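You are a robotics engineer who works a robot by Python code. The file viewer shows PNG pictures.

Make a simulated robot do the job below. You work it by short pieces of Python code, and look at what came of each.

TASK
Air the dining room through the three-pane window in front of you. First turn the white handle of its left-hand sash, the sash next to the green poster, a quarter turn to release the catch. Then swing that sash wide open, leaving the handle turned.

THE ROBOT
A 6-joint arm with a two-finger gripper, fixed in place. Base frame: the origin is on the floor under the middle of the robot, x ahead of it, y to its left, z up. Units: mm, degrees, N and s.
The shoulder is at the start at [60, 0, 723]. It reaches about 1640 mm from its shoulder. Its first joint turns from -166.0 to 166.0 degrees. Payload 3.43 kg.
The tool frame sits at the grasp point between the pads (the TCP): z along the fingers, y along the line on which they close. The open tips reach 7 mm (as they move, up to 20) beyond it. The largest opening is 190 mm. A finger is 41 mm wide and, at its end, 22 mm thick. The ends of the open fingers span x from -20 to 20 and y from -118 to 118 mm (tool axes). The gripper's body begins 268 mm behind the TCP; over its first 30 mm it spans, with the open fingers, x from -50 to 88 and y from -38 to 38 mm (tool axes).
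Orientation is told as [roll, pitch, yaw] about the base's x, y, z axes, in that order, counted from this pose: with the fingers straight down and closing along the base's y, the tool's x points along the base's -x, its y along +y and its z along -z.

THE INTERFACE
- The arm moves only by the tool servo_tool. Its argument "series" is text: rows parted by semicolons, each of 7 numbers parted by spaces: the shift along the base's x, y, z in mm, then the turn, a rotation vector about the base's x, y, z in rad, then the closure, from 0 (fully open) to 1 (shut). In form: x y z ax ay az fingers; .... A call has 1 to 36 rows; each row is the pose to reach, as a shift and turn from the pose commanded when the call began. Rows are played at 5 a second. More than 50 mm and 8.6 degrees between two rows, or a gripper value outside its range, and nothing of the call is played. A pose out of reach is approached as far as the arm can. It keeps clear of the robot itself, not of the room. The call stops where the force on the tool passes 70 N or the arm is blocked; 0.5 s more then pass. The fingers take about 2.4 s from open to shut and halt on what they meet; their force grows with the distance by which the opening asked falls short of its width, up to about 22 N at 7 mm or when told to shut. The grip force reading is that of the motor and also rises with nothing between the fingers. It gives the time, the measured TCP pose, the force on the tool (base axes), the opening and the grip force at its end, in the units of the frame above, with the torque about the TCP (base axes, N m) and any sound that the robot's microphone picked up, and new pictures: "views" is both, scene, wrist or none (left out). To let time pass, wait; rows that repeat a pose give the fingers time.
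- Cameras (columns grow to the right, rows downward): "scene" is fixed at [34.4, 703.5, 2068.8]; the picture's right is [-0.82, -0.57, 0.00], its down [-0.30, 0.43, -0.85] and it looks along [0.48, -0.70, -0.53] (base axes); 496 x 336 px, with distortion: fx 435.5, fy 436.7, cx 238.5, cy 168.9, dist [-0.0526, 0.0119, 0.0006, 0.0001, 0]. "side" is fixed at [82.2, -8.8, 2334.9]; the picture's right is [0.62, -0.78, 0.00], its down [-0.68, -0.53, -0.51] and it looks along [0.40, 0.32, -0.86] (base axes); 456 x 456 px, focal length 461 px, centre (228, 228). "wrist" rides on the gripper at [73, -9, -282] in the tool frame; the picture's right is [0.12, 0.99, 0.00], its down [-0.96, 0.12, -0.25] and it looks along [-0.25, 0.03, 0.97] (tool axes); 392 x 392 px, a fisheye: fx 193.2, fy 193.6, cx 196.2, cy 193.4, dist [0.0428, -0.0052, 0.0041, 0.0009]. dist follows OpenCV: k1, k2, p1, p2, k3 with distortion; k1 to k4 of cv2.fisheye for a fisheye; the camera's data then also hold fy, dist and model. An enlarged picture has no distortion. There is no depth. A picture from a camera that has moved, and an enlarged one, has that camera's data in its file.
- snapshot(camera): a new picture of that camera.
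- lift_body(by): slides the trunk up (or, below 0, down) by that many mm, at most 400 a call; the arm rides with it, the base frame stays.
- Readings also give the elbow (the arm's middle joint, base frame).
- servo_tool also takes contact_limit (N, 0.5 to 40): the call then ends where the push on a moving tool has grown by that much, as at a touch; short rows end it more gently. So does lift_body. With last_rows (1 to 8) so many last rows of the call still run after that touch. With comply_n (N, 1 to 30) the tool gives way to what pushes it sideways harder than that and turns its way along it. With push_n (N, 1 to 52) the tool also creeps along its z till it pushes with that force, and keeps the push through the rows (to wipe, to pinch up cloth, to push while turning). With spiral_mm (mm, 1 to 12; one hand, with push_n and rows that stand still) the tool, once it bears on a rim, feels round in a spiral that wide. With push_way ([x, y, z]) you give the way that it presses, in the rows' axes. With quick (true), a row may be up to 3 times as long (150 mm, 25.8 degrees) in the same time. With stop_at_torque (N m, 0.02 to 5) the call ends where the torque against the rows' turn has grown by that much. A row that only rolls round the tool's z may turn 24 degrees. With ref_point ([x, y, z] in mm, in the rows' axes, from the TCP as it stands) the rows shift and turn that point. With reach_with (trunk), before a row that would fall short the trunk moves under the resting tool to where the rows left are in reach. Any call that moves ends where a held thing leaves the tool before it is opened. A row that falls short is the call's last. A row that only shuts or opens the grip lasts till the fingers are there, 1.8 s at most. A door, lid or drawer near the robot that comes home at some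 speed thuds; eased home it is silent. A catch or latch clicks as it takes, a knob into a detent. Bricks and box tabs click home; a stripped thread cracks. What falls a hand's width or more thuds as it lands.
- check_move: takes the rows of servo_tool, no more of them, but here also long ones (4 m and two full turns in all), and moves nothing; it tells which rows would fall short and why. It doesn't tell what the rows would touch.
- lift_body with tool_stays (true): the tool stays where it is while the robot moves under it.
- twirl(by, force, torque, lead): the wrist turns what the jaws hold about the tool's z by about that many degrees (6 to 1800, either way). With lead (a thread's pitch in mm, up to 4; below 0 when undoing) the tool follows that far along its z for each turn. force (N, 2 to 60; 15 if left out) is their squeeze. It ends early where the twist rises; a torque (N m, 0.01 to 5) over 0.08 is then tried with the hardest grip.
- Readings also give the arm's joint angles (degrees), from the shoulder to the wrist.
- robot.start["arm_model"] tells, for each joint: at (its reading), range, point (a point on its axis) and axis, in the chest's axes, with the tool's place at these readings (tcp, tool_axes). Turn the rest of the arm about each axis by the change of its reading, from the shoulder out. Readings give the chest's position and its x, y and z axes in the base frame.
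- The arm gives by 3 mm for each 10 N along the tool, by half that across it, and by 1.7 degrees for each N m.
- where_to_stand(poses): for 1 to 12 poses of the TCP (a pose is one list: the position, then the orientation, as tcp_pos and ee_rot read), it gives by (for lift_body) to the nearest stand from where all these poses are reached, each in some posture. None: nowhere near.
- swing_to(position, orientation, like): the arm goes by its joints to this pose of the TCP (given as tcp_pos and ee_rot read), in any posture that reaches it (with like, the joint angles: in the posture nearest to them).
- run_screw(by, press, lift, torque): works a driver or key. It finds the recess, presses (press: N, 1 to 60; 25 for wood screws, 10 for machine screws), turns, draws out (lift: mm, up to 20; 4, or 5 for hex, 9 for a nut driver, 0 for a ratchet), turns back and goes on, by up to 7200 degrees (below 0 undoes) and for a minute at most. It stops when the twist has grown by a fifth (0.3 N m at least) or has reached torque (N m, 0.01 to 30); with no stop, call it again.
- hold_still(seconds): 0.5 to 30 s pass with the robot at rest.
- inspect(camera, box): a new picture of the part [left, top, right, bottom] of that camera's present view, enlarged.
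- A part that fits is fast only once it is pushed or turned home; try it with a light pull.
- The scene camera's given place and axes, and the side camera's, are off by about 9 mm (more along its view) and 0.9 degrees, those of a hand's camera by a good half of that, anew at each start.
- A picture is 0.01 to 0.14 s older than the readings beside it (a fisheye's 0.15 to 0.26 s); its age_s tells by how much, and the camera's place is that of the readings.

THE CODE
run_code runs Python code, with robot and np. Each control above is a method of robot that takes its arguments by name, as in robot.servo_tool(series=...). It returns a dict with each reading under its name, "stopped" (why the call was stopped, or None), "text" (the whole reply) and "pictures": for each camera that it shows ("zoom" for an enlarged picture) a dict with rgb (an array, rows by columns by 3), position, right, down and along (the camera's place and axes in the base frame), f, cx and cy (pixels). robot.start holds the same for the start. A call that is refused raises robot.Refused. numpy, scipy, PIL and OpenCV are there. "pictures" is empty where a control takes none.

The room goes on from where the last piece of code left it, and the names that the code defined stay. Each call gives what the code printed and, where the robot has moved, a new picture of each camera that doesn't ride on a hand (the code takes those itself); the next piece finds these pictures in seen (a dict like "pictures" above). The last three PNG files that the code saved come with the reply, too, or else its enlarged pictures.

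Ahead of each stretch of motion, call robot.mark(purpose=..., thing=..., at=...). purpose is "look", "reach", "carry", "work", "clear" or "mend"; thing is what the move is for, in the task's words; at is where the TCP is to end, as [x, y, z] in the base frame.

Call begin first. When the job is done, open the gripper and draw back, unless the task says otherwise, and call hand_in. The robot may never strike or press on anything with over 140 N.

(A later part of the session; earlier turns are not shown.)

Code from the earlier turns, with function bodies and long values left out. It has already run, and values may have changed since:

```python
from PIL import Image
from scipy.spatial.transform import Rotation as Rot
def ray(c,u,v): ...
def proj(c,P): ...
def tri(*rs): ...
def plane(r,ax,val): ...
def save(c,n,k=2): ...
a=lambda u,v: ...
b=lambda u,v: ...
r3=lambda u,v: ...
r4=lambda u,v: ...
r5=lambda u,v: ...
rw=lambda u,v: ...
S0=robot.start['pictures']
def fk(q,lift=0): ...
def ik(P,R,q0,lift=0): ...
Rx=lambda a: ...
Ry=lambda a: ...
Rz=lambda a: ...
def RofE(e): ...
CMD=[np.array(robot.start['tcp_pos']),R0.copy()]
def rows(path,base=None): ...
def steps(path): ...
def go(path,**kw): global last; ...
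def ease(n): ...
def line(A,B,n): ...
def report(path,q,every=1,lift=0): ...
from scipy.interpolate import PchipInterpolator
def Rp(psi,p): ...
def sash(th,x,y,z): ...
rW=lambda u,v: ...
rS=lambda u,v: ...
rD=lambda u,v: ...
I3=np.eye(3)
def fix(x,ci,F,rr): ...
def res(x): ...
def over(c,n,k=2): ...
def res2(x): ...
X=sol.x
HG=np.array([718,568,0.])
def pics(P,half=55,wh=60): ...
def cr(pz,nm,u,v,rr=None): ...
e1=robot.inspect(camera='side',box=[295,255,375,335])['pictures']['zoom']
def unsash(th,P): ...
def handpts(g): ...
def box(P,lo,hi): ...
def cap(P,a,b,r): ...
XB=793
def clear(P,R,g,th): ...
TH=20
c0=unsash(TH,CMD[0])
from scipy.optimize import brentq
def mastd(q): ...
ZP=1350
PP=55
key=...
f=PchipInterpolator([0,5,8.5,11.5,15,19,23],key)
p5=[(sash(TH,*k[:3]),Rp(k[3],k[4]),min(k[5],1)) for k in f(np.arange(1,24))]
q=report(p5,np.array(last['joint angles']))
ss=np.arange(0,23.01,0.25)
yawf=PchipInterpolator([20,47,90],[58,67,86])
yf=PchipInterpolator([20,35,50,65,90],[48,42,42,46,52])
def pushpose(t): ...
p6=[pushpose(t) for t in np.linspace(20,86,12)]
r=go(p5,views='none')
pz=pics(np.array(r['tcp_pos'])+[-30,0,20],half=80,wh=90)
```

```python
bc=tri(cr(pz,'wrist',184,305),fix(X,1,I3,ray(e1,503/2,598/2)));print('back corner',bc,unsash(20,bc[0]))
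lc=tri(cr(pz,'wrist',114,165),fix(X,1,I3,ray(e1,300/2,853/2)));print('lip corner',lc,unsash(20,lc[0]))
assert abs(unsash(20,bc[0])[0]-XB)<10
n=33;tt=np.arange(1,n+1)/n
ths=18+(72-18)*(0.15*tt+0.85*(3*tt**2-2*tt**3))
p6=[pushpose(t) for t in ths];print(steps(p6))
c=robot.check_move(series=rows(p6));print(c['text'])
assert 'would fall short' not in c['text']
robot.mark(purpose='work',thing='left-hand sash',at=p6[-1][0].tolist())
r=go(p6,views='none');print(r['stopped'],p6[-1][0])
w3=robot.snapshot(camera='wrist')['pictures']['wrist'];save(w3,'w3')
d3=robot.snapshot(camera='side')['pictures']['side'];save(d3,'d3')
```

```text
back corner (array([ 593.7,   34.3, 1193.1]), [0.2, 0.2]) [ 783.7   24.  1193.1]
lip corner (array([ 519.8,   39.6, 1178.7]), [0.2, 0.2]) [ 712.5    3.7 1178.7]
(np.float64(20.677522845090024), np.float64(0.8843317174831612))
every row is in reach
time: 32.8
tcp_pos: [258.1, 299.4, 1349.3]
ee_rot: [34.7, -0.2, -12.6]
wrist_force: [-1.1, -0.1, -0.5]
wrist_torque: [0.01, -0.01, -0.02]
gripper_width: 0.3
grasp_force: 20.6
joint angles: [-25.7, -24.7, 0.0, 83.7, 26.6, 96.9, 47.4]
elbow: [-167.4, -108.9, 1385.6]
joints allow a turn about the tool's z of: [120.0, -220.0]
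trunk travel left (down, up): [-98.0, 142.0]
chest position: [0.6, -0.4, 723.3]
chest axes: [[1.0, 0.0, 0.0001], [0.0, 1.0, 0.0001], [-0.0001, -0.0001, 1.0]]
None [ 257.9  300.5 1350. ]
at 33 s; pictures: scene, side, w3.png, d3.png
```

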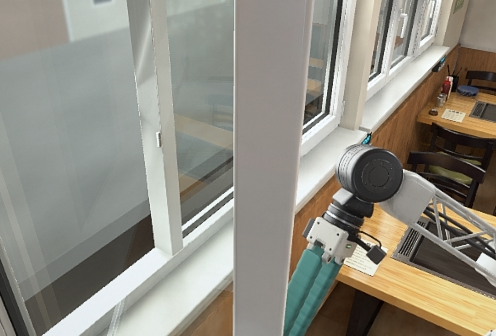

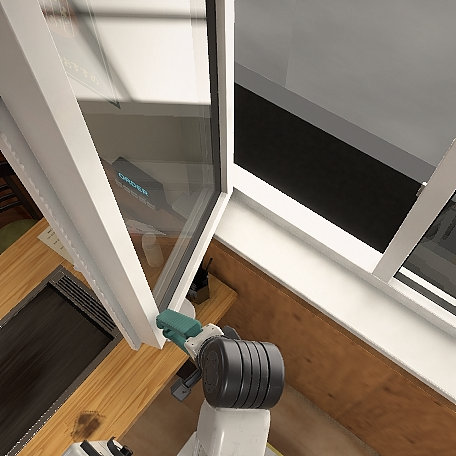

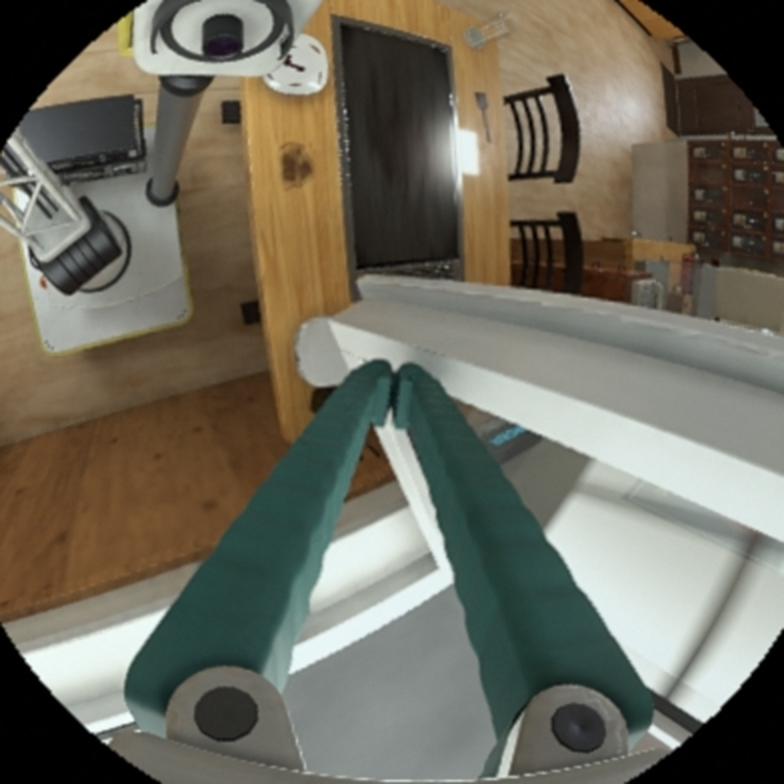

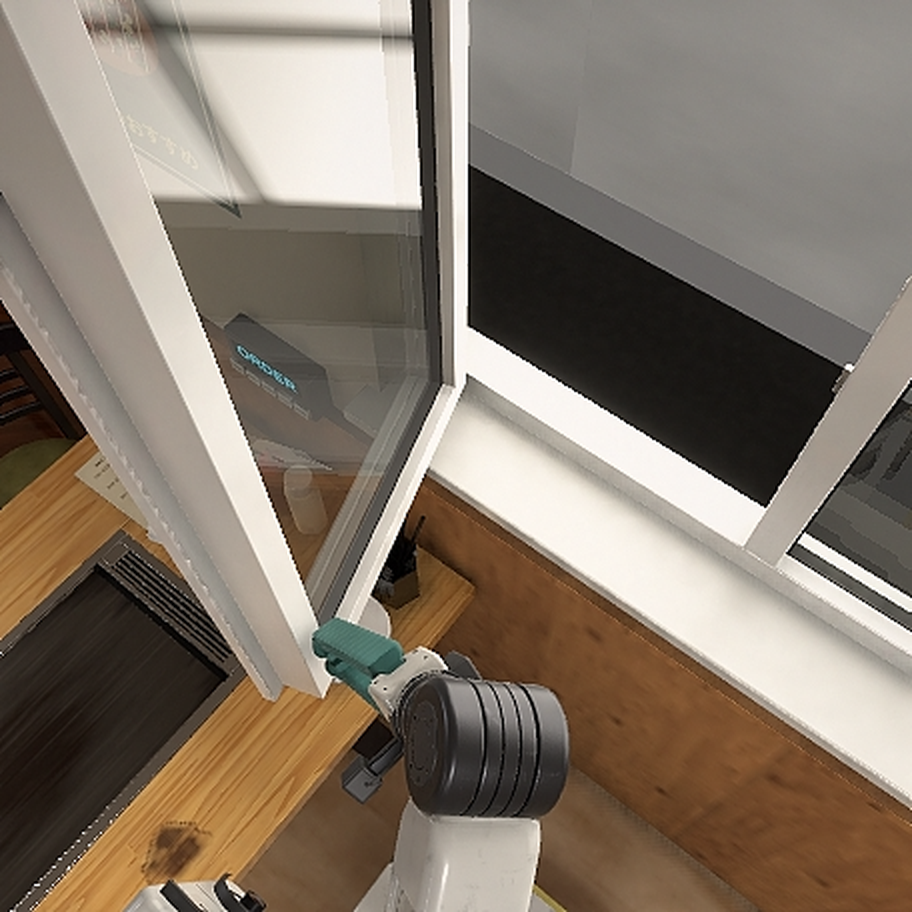

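```python
def ang(P,ref=(783.7,24.)):
    a=np.array(ref)-HG[:2];b=np.array(P)[:2]-HG[:2]
    return round(float(-np.degrees(np.arctan2(a[0]*b[1]-a[1]*b[0],a@b))),1),round(float(np.linalg.norm(b)-np.linalg.norm(a)),1)
bc=tri(cr({'wrist':w3},'wrist',330,319),cr({'side':d3},'side',324,698));print(bc,ang(bc[0]))
P=plane(cr({'side':d3},'side',324,698),2,1193);print(P,ang(P))
P=plane(cr({'side':d3},'side',266,696),2,1159.6);print(P,ang(P,(718.2,7.3)))
yf=PchipInterpolator([20,35,50,65,72,90],[48,42,42,46,47.7,60])
p7=[pushpose(t) for t in np.linspace(73,87,15)]
c=robot.check_move(series=rows(p7));print(c['text'])
assert 'would fall short' not in c['text'] and 68<ang(bc[0])[0]<80
robot.mark(purpose='work',thing='left-hand sash',at=p7[-1][0].tolist())
r=go(p7,views='none',contact_limit=14);print(r['stopped'],p7[-1][0])
w3=robot.snapshot(camera='wrist')['pictures']['wrist'];save(w3,'w3')
d3=robot.snapshot(camera='side')['pictures']['side'];save(d3,'d3')
```

```text
(array([ 227.9,  331.5, 1175.8]), [2.0, 2.0]) (71.1, -3.8)
[ 227.5  325.5 1193. ] (70.6, -0.8)
[ 187.7  396.  1159.6] (72.1, -3.2)
every row is in reach
time: 36.6
tcp_pos: [230.8, 364.2, 1351.4]
ee_rot: [34.9, -0.1, -9.1]
wrist_force: [1.4, -5.0, -1.1]
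wrist_torque: [0.04, -0.02, 0.0]
gripper_width: 0.3
grasp_force: 20.2
joint angles: [-44.4, -23.2, 0.0, 83.1, 19.8, 90.7, 59.0]
elbow: [-106.9, -164.0, 1391.8]
joints allow a turn about the tool's z of: [110.0, -230.0]
trunk travel left (down, up): [-98.0, 142.0]
chest position: [0.7, -0.5, 723.3]
chest axes: [[1.0, 0.0003, 0.0], [-0.0003, 1.0, 0.0002], [0.0, -0.0002, 1.0]]
stopped in row 9: the force on the tool changed by as much as was asked; the commanded pose now lies on the row's line, as far along as the tool got
stopped in row 9: the force on the tool changed by as much as was asked; the commanded pose now lies on the row's line, as far along as the tool got [ 213.5  432.6 1350. ]
at 37 s; pictures: scene, side, w3.png, d3.png
```

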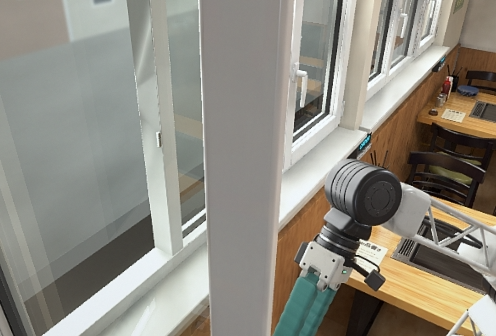

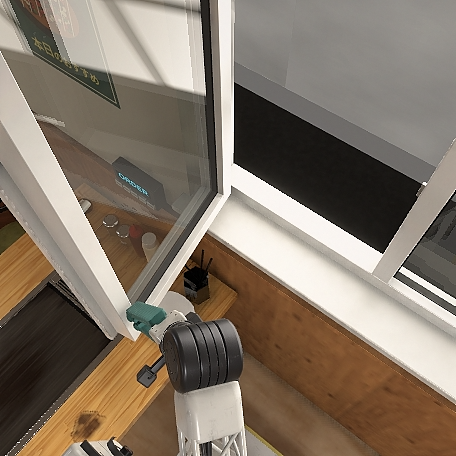

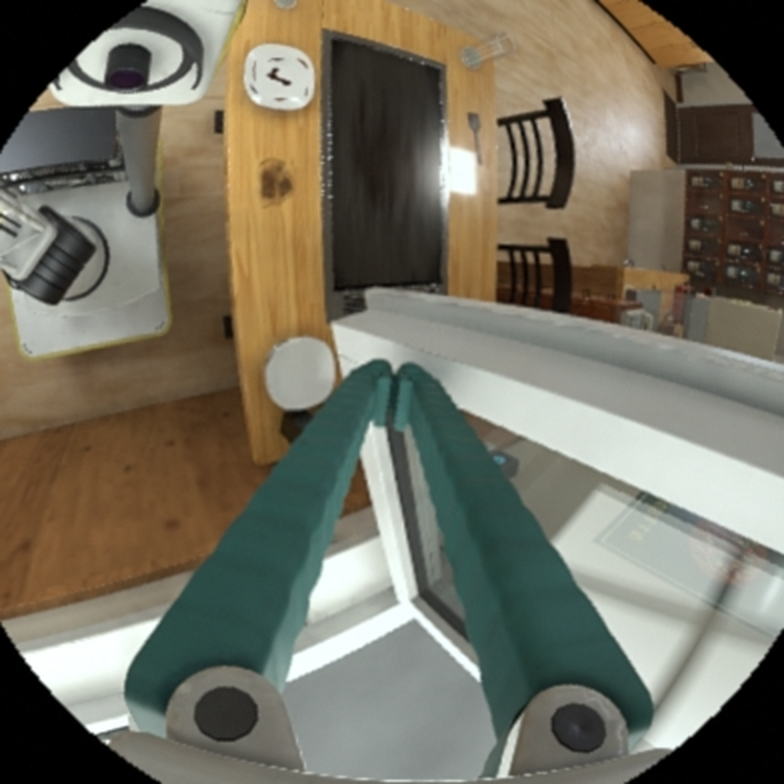

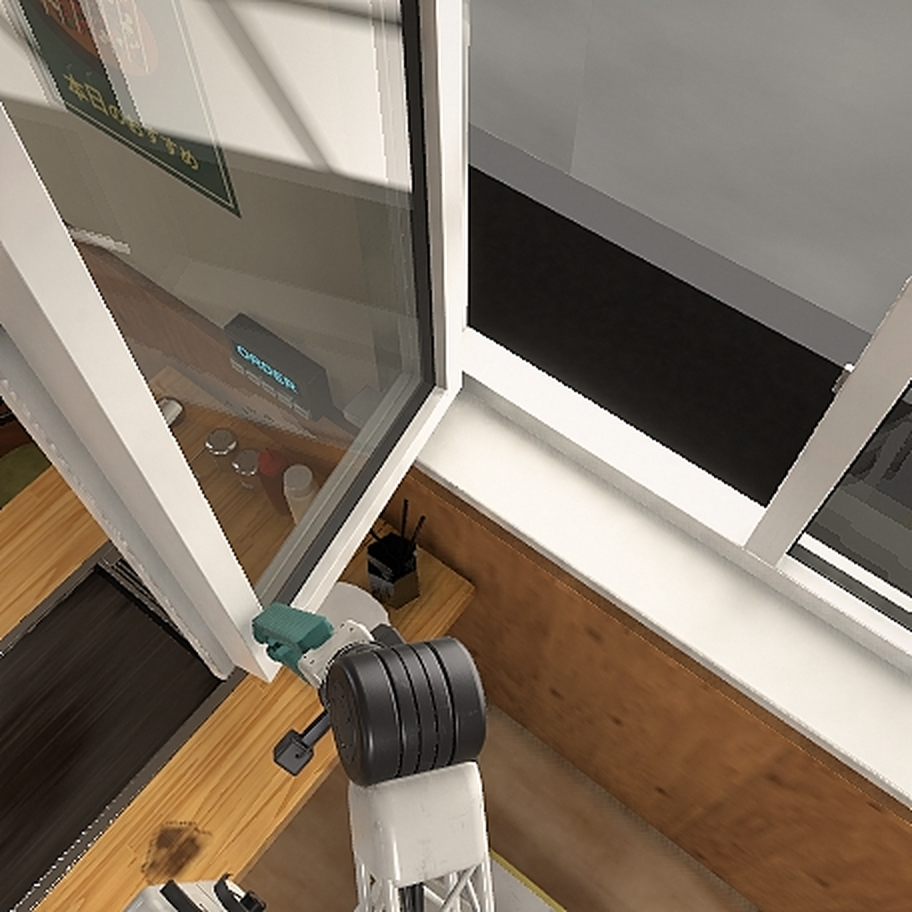

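```python
g1=robot.inspect(camera='side',box=[85,280,175,370])['pictures']['zoom'];save(g1,'g1')
g2=robot.inspect(camera='wrist',box=[150,130,230,210])['pictures']['zoom'];save(g2,'g2')
g3=robot.inspect(camera='side',box=[0,60,260,320])['pictures']['zoom'];save(g3,'g3')
bc=tri(cr({'wrist':w3},'wrist',331,322),cr({'side':d3},'side',272,682));print(bc,ang(bc[0]))
P=plane(cr({'side':d3},'side',219,675),2,1159.6);print(P,ang(P,(718.2,7.3)))
```

```text
(array([ 205.4,  405.3, 1153.9]), [1.1, 1.1]) (79.3, -10.2)
[ 169.8  463.6 1159.6] (79.2, -2.6)
at 37 s; pictures: g1.png, g2.png, g3.png
```

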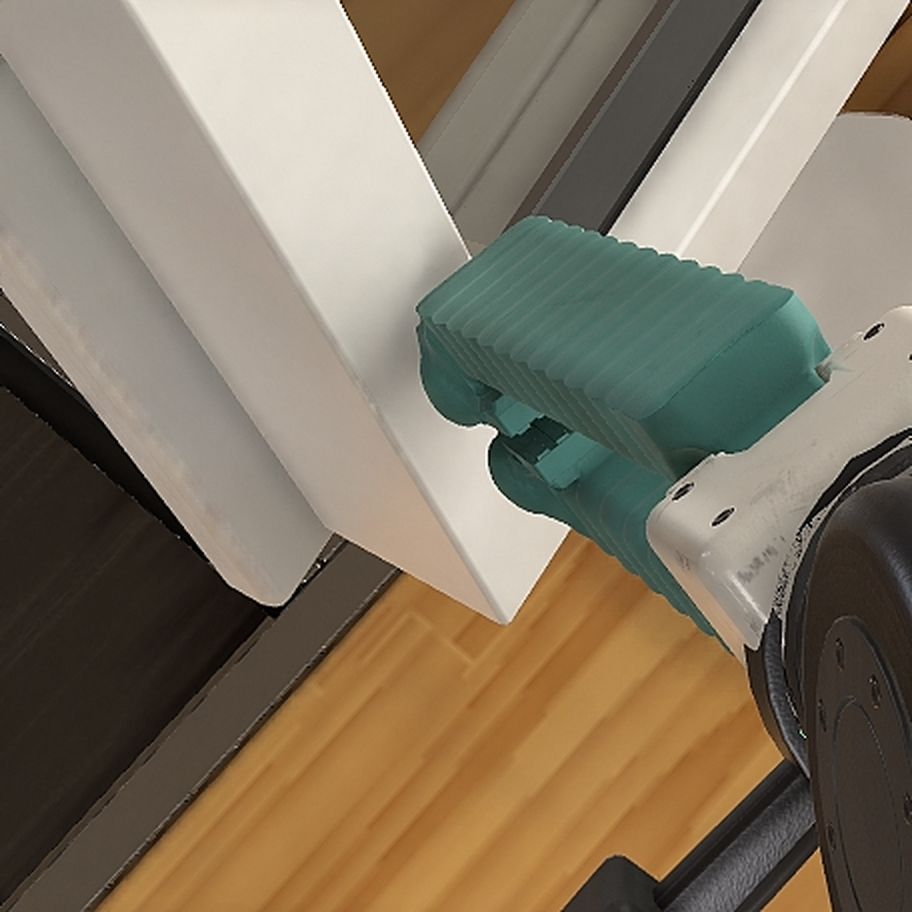

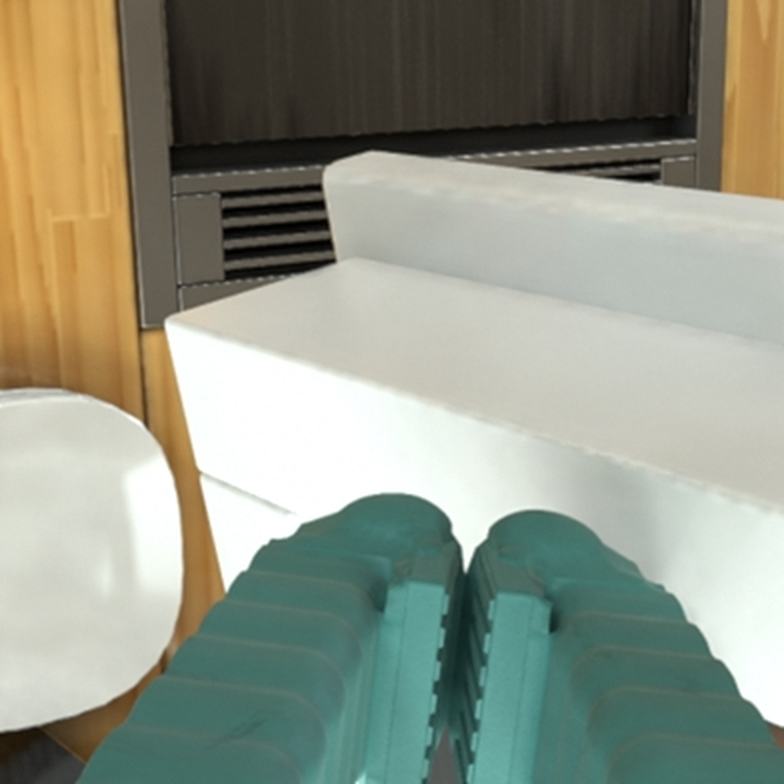

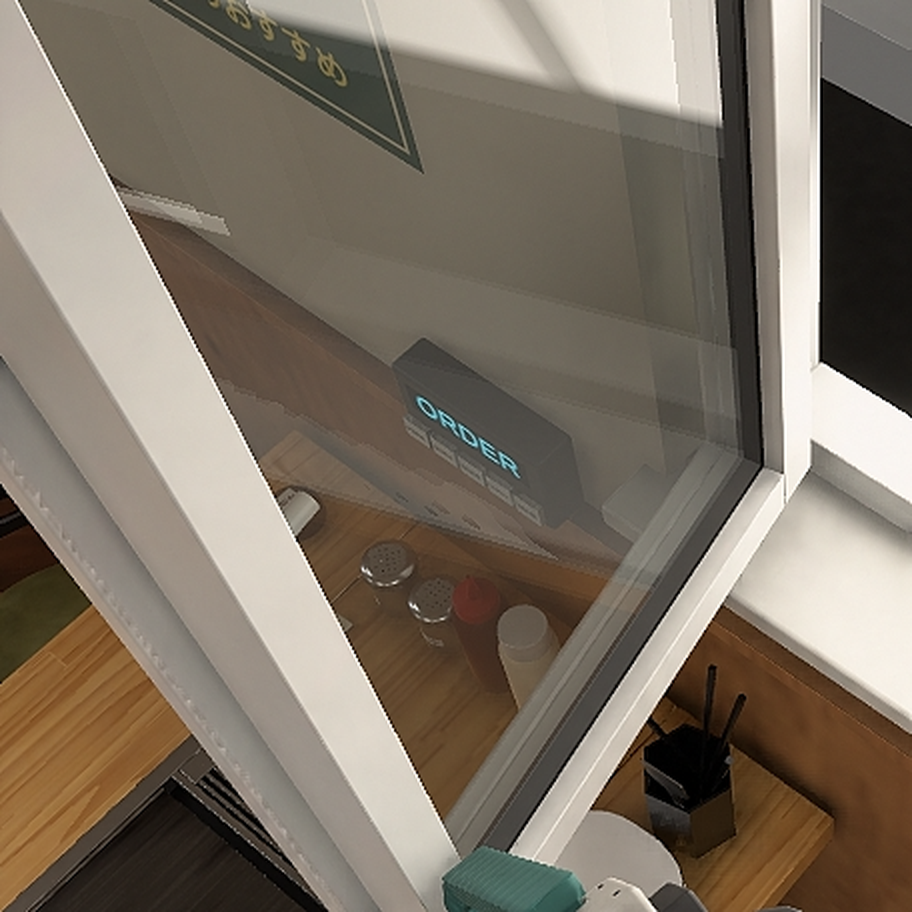

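```python
end=(np.array([335,190,1360.]),Rp(76,55),0.0)
p8=line((CMD[0],CMD[1],1.0),end,11)
gs=[1,1,0.95,0.85,0.73,0.6,0.48,0.36,0.24,0.12,0]
p8=[(P,R,g) for (P,R,_),g in zip(p8,gs)]
report(p8,np.array(last['joint angles']),3)
cl=np.array([clear(*p,79.3) for p in p8]);print(cl[:,1])
c=robot.check_move(series=rows(p8));print(c['text'])
assert 'would fall short' not in c['text'] and cl[:,1].min()>3
robot.mark(purpose='clear',thing='left-hand sash',at=end[0].tolist())
r=go(p8,views='none');print(r['stopped'])
w4=robot.snapshot(camera='wrist')['pictures']['wrist'];save(w4,'w4')
d4=robot.snapshot(camera='side')['pictures']['side'];save(d4,'d4')
g4=robot.inspect(camera='side',box=[0,70,100,170])['pictures']['zoom']
im=Image.fromarray(g4['rgb']).resize((912,912),Image.LANCZOS);im.save('g4.png')
```

```text
0 [ 236.7  354.3 1351.9] [-41.3 -23.2   0.   82.8  21.2  91.9  56.8] e0.0 elb [-116.5 -155.4 1391.6] wr [ 197.5  120.  1692.2] mast 235
3 [ 265.4  306.4 1354.3] [-24.5 -23.5   0.   82.6  28.1  97.9  44.9] e0.0 elb [-157.   -99.3 1390.4] wr [ 220.8   72.9 1694.5] mast 237
6 [ 300.4  247.8 1357.1] [ -4.8 -22.5   0.   81.8  34.7 105.9  31.3] e0.0 elb [-165.6  -18.9 1394.6] wr [ 249.2   15.6 1697.2] mast 213
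9 [ 329.1  199.9 1359.5] [  8.4 -20.7   0.   80.6  37.8 111.4  22.3] e0.0 elb [-142.6   29.7 1401.5] wr [ 272.6  -31.3 1699.5] mast 183
10 [ 335.  190. 1360.] [ 10.7 -20.2   0.   80.3  38.2 112.3  20.7] e0.0 elb [-135.8   36.8 1403.2] wr [ 277.4  -41.  1699.9] mast 176
[  9.4  24.1  38.1  50.7  63.4  77.4  92.9 107.7 120.7 130.3 132.8]
every row is in reach
time: 39.3
tcp_pos: [333.9, 190.7, 1358.9]
ee_rot: [35.3, 0.1, -13.7]
wrist_force: [0.4, 0.3, -0.8]
wrist_torque: [-0.04, 0.1, 0.0]
gripper_width: 170.6
grasp_force: 0.1
joint angles: [11.0, -20.3, 0.0, 80.7, 38.5, 112.3, 20.2]
elbow: [-137.7, 41.6, 1404.0]
joints allow a turn about the tool's z of: [150.0, -190.0]
trunk travel left (down, up): [-98.0, 142.0]
chest position: [0.7, -0.4, 723.3]
chest axes: [[1.0, 0.0, -0.0001], [0.0, 1.0, 0.0], [0.0001, 0.0, 1.0]]
None
at 39 s; pictures: scene, side, w4.png, d4.png, g4.png
```

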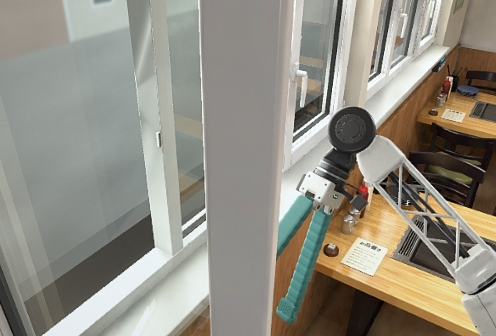

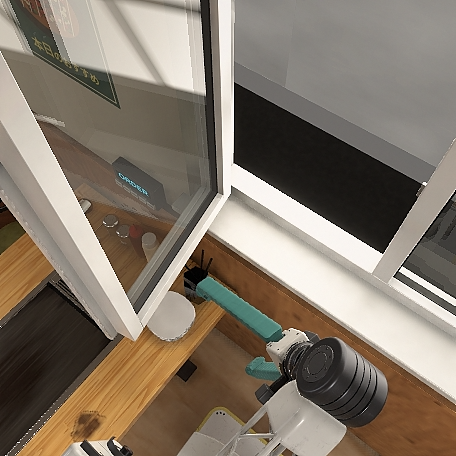

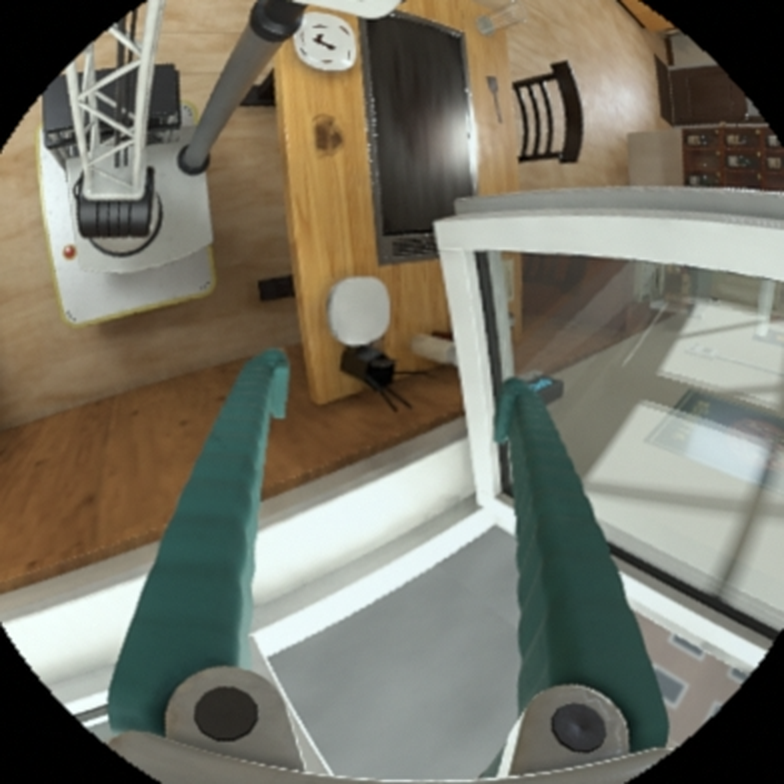

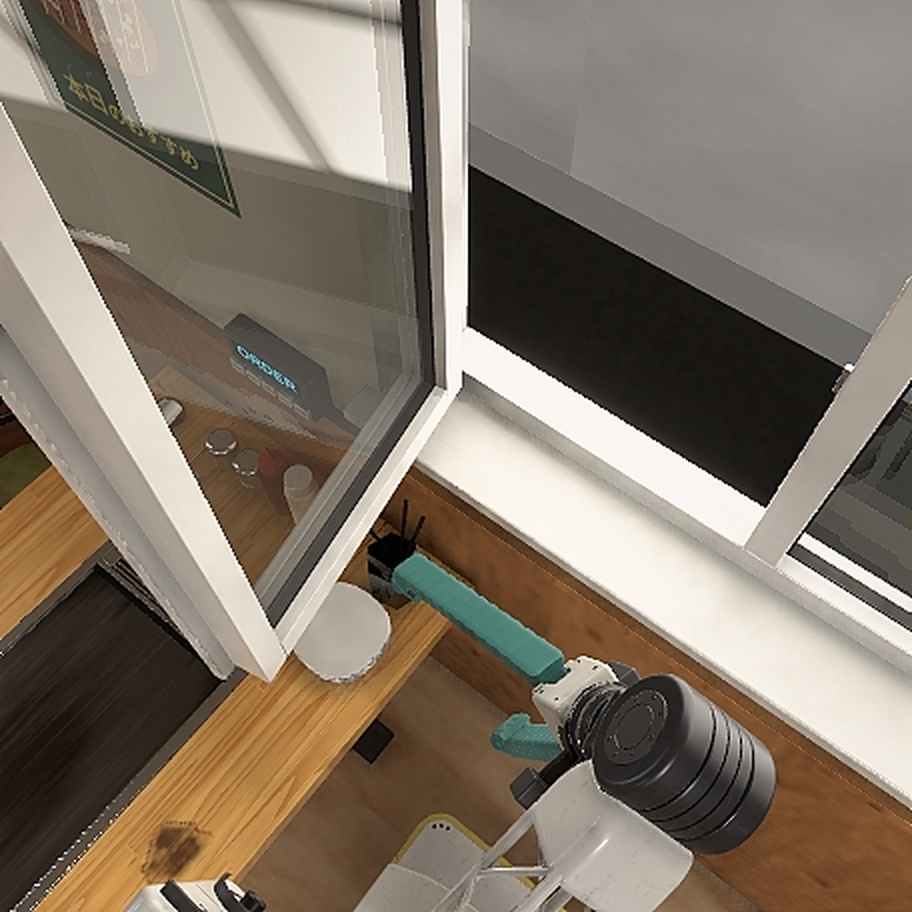

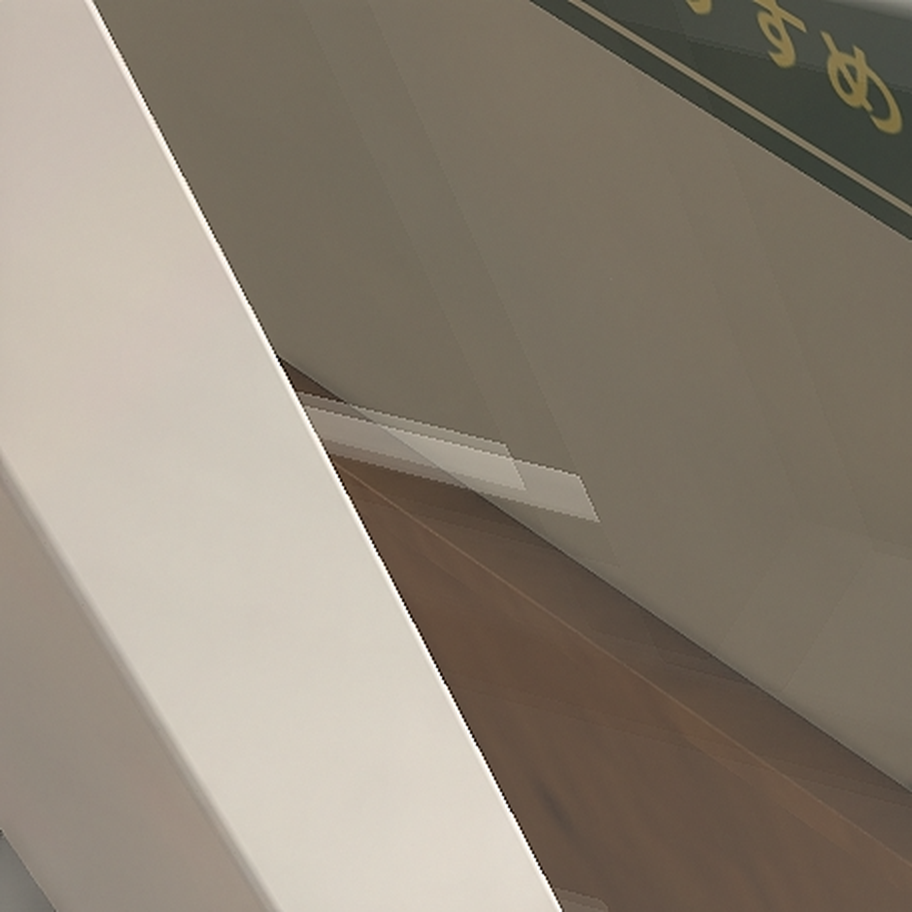

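```python
tipP=sash(79.2,675,157,1566);u,v=proj(S0['side'],tipP)[0];print(u,v)
g5=robot.inspect(camera='side',box=[int(u-40),int(v-40),int(u+40),int(v+40)])['pictures']['zoom'];save(g5,'g5')
o,d=fix(X,1,I3,ray(d4,176/2,404/2));o2=unsash(79.2,o);d2=Rz(79.2)@d
P=plane((o2,d2),0,675.3);print(P,np.degrees(np.arctan2(P[1]-35.6,1566.4-P[2])))
c=X[6:12]
for a_ in (80,90,100):
    Pq=sash(79.2,675.3,35.6+121.5*np.sin(np.radians(a_)),1566.4-121.5*np.cos(np.radians(a_)))
    Pn=g5['position']+Rot.from_rotvec(np.radians(c[3:])).inv().apply(Pq-g5['position']-c[:3]);print(a_,proj(g5,Pn)*2)
```

```text
84.65126366522898 204.25322948790006
[ 675.3  157.9 1568.2] 90.8432130609557
80 [[527.3 514.7]]
90 [[502.  441.9]]
100 [[462.9 382.1]]
at 39 s; pictures: g5.png
```

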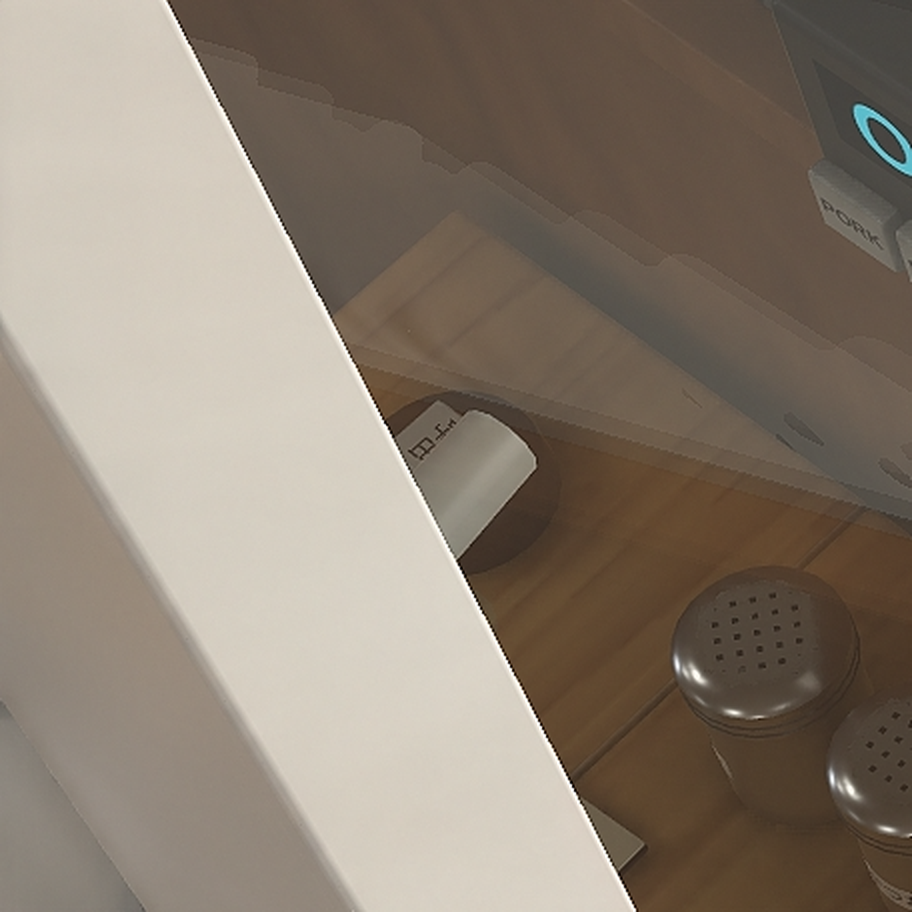

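Request:
hand_in()

```text
Handed in.
```

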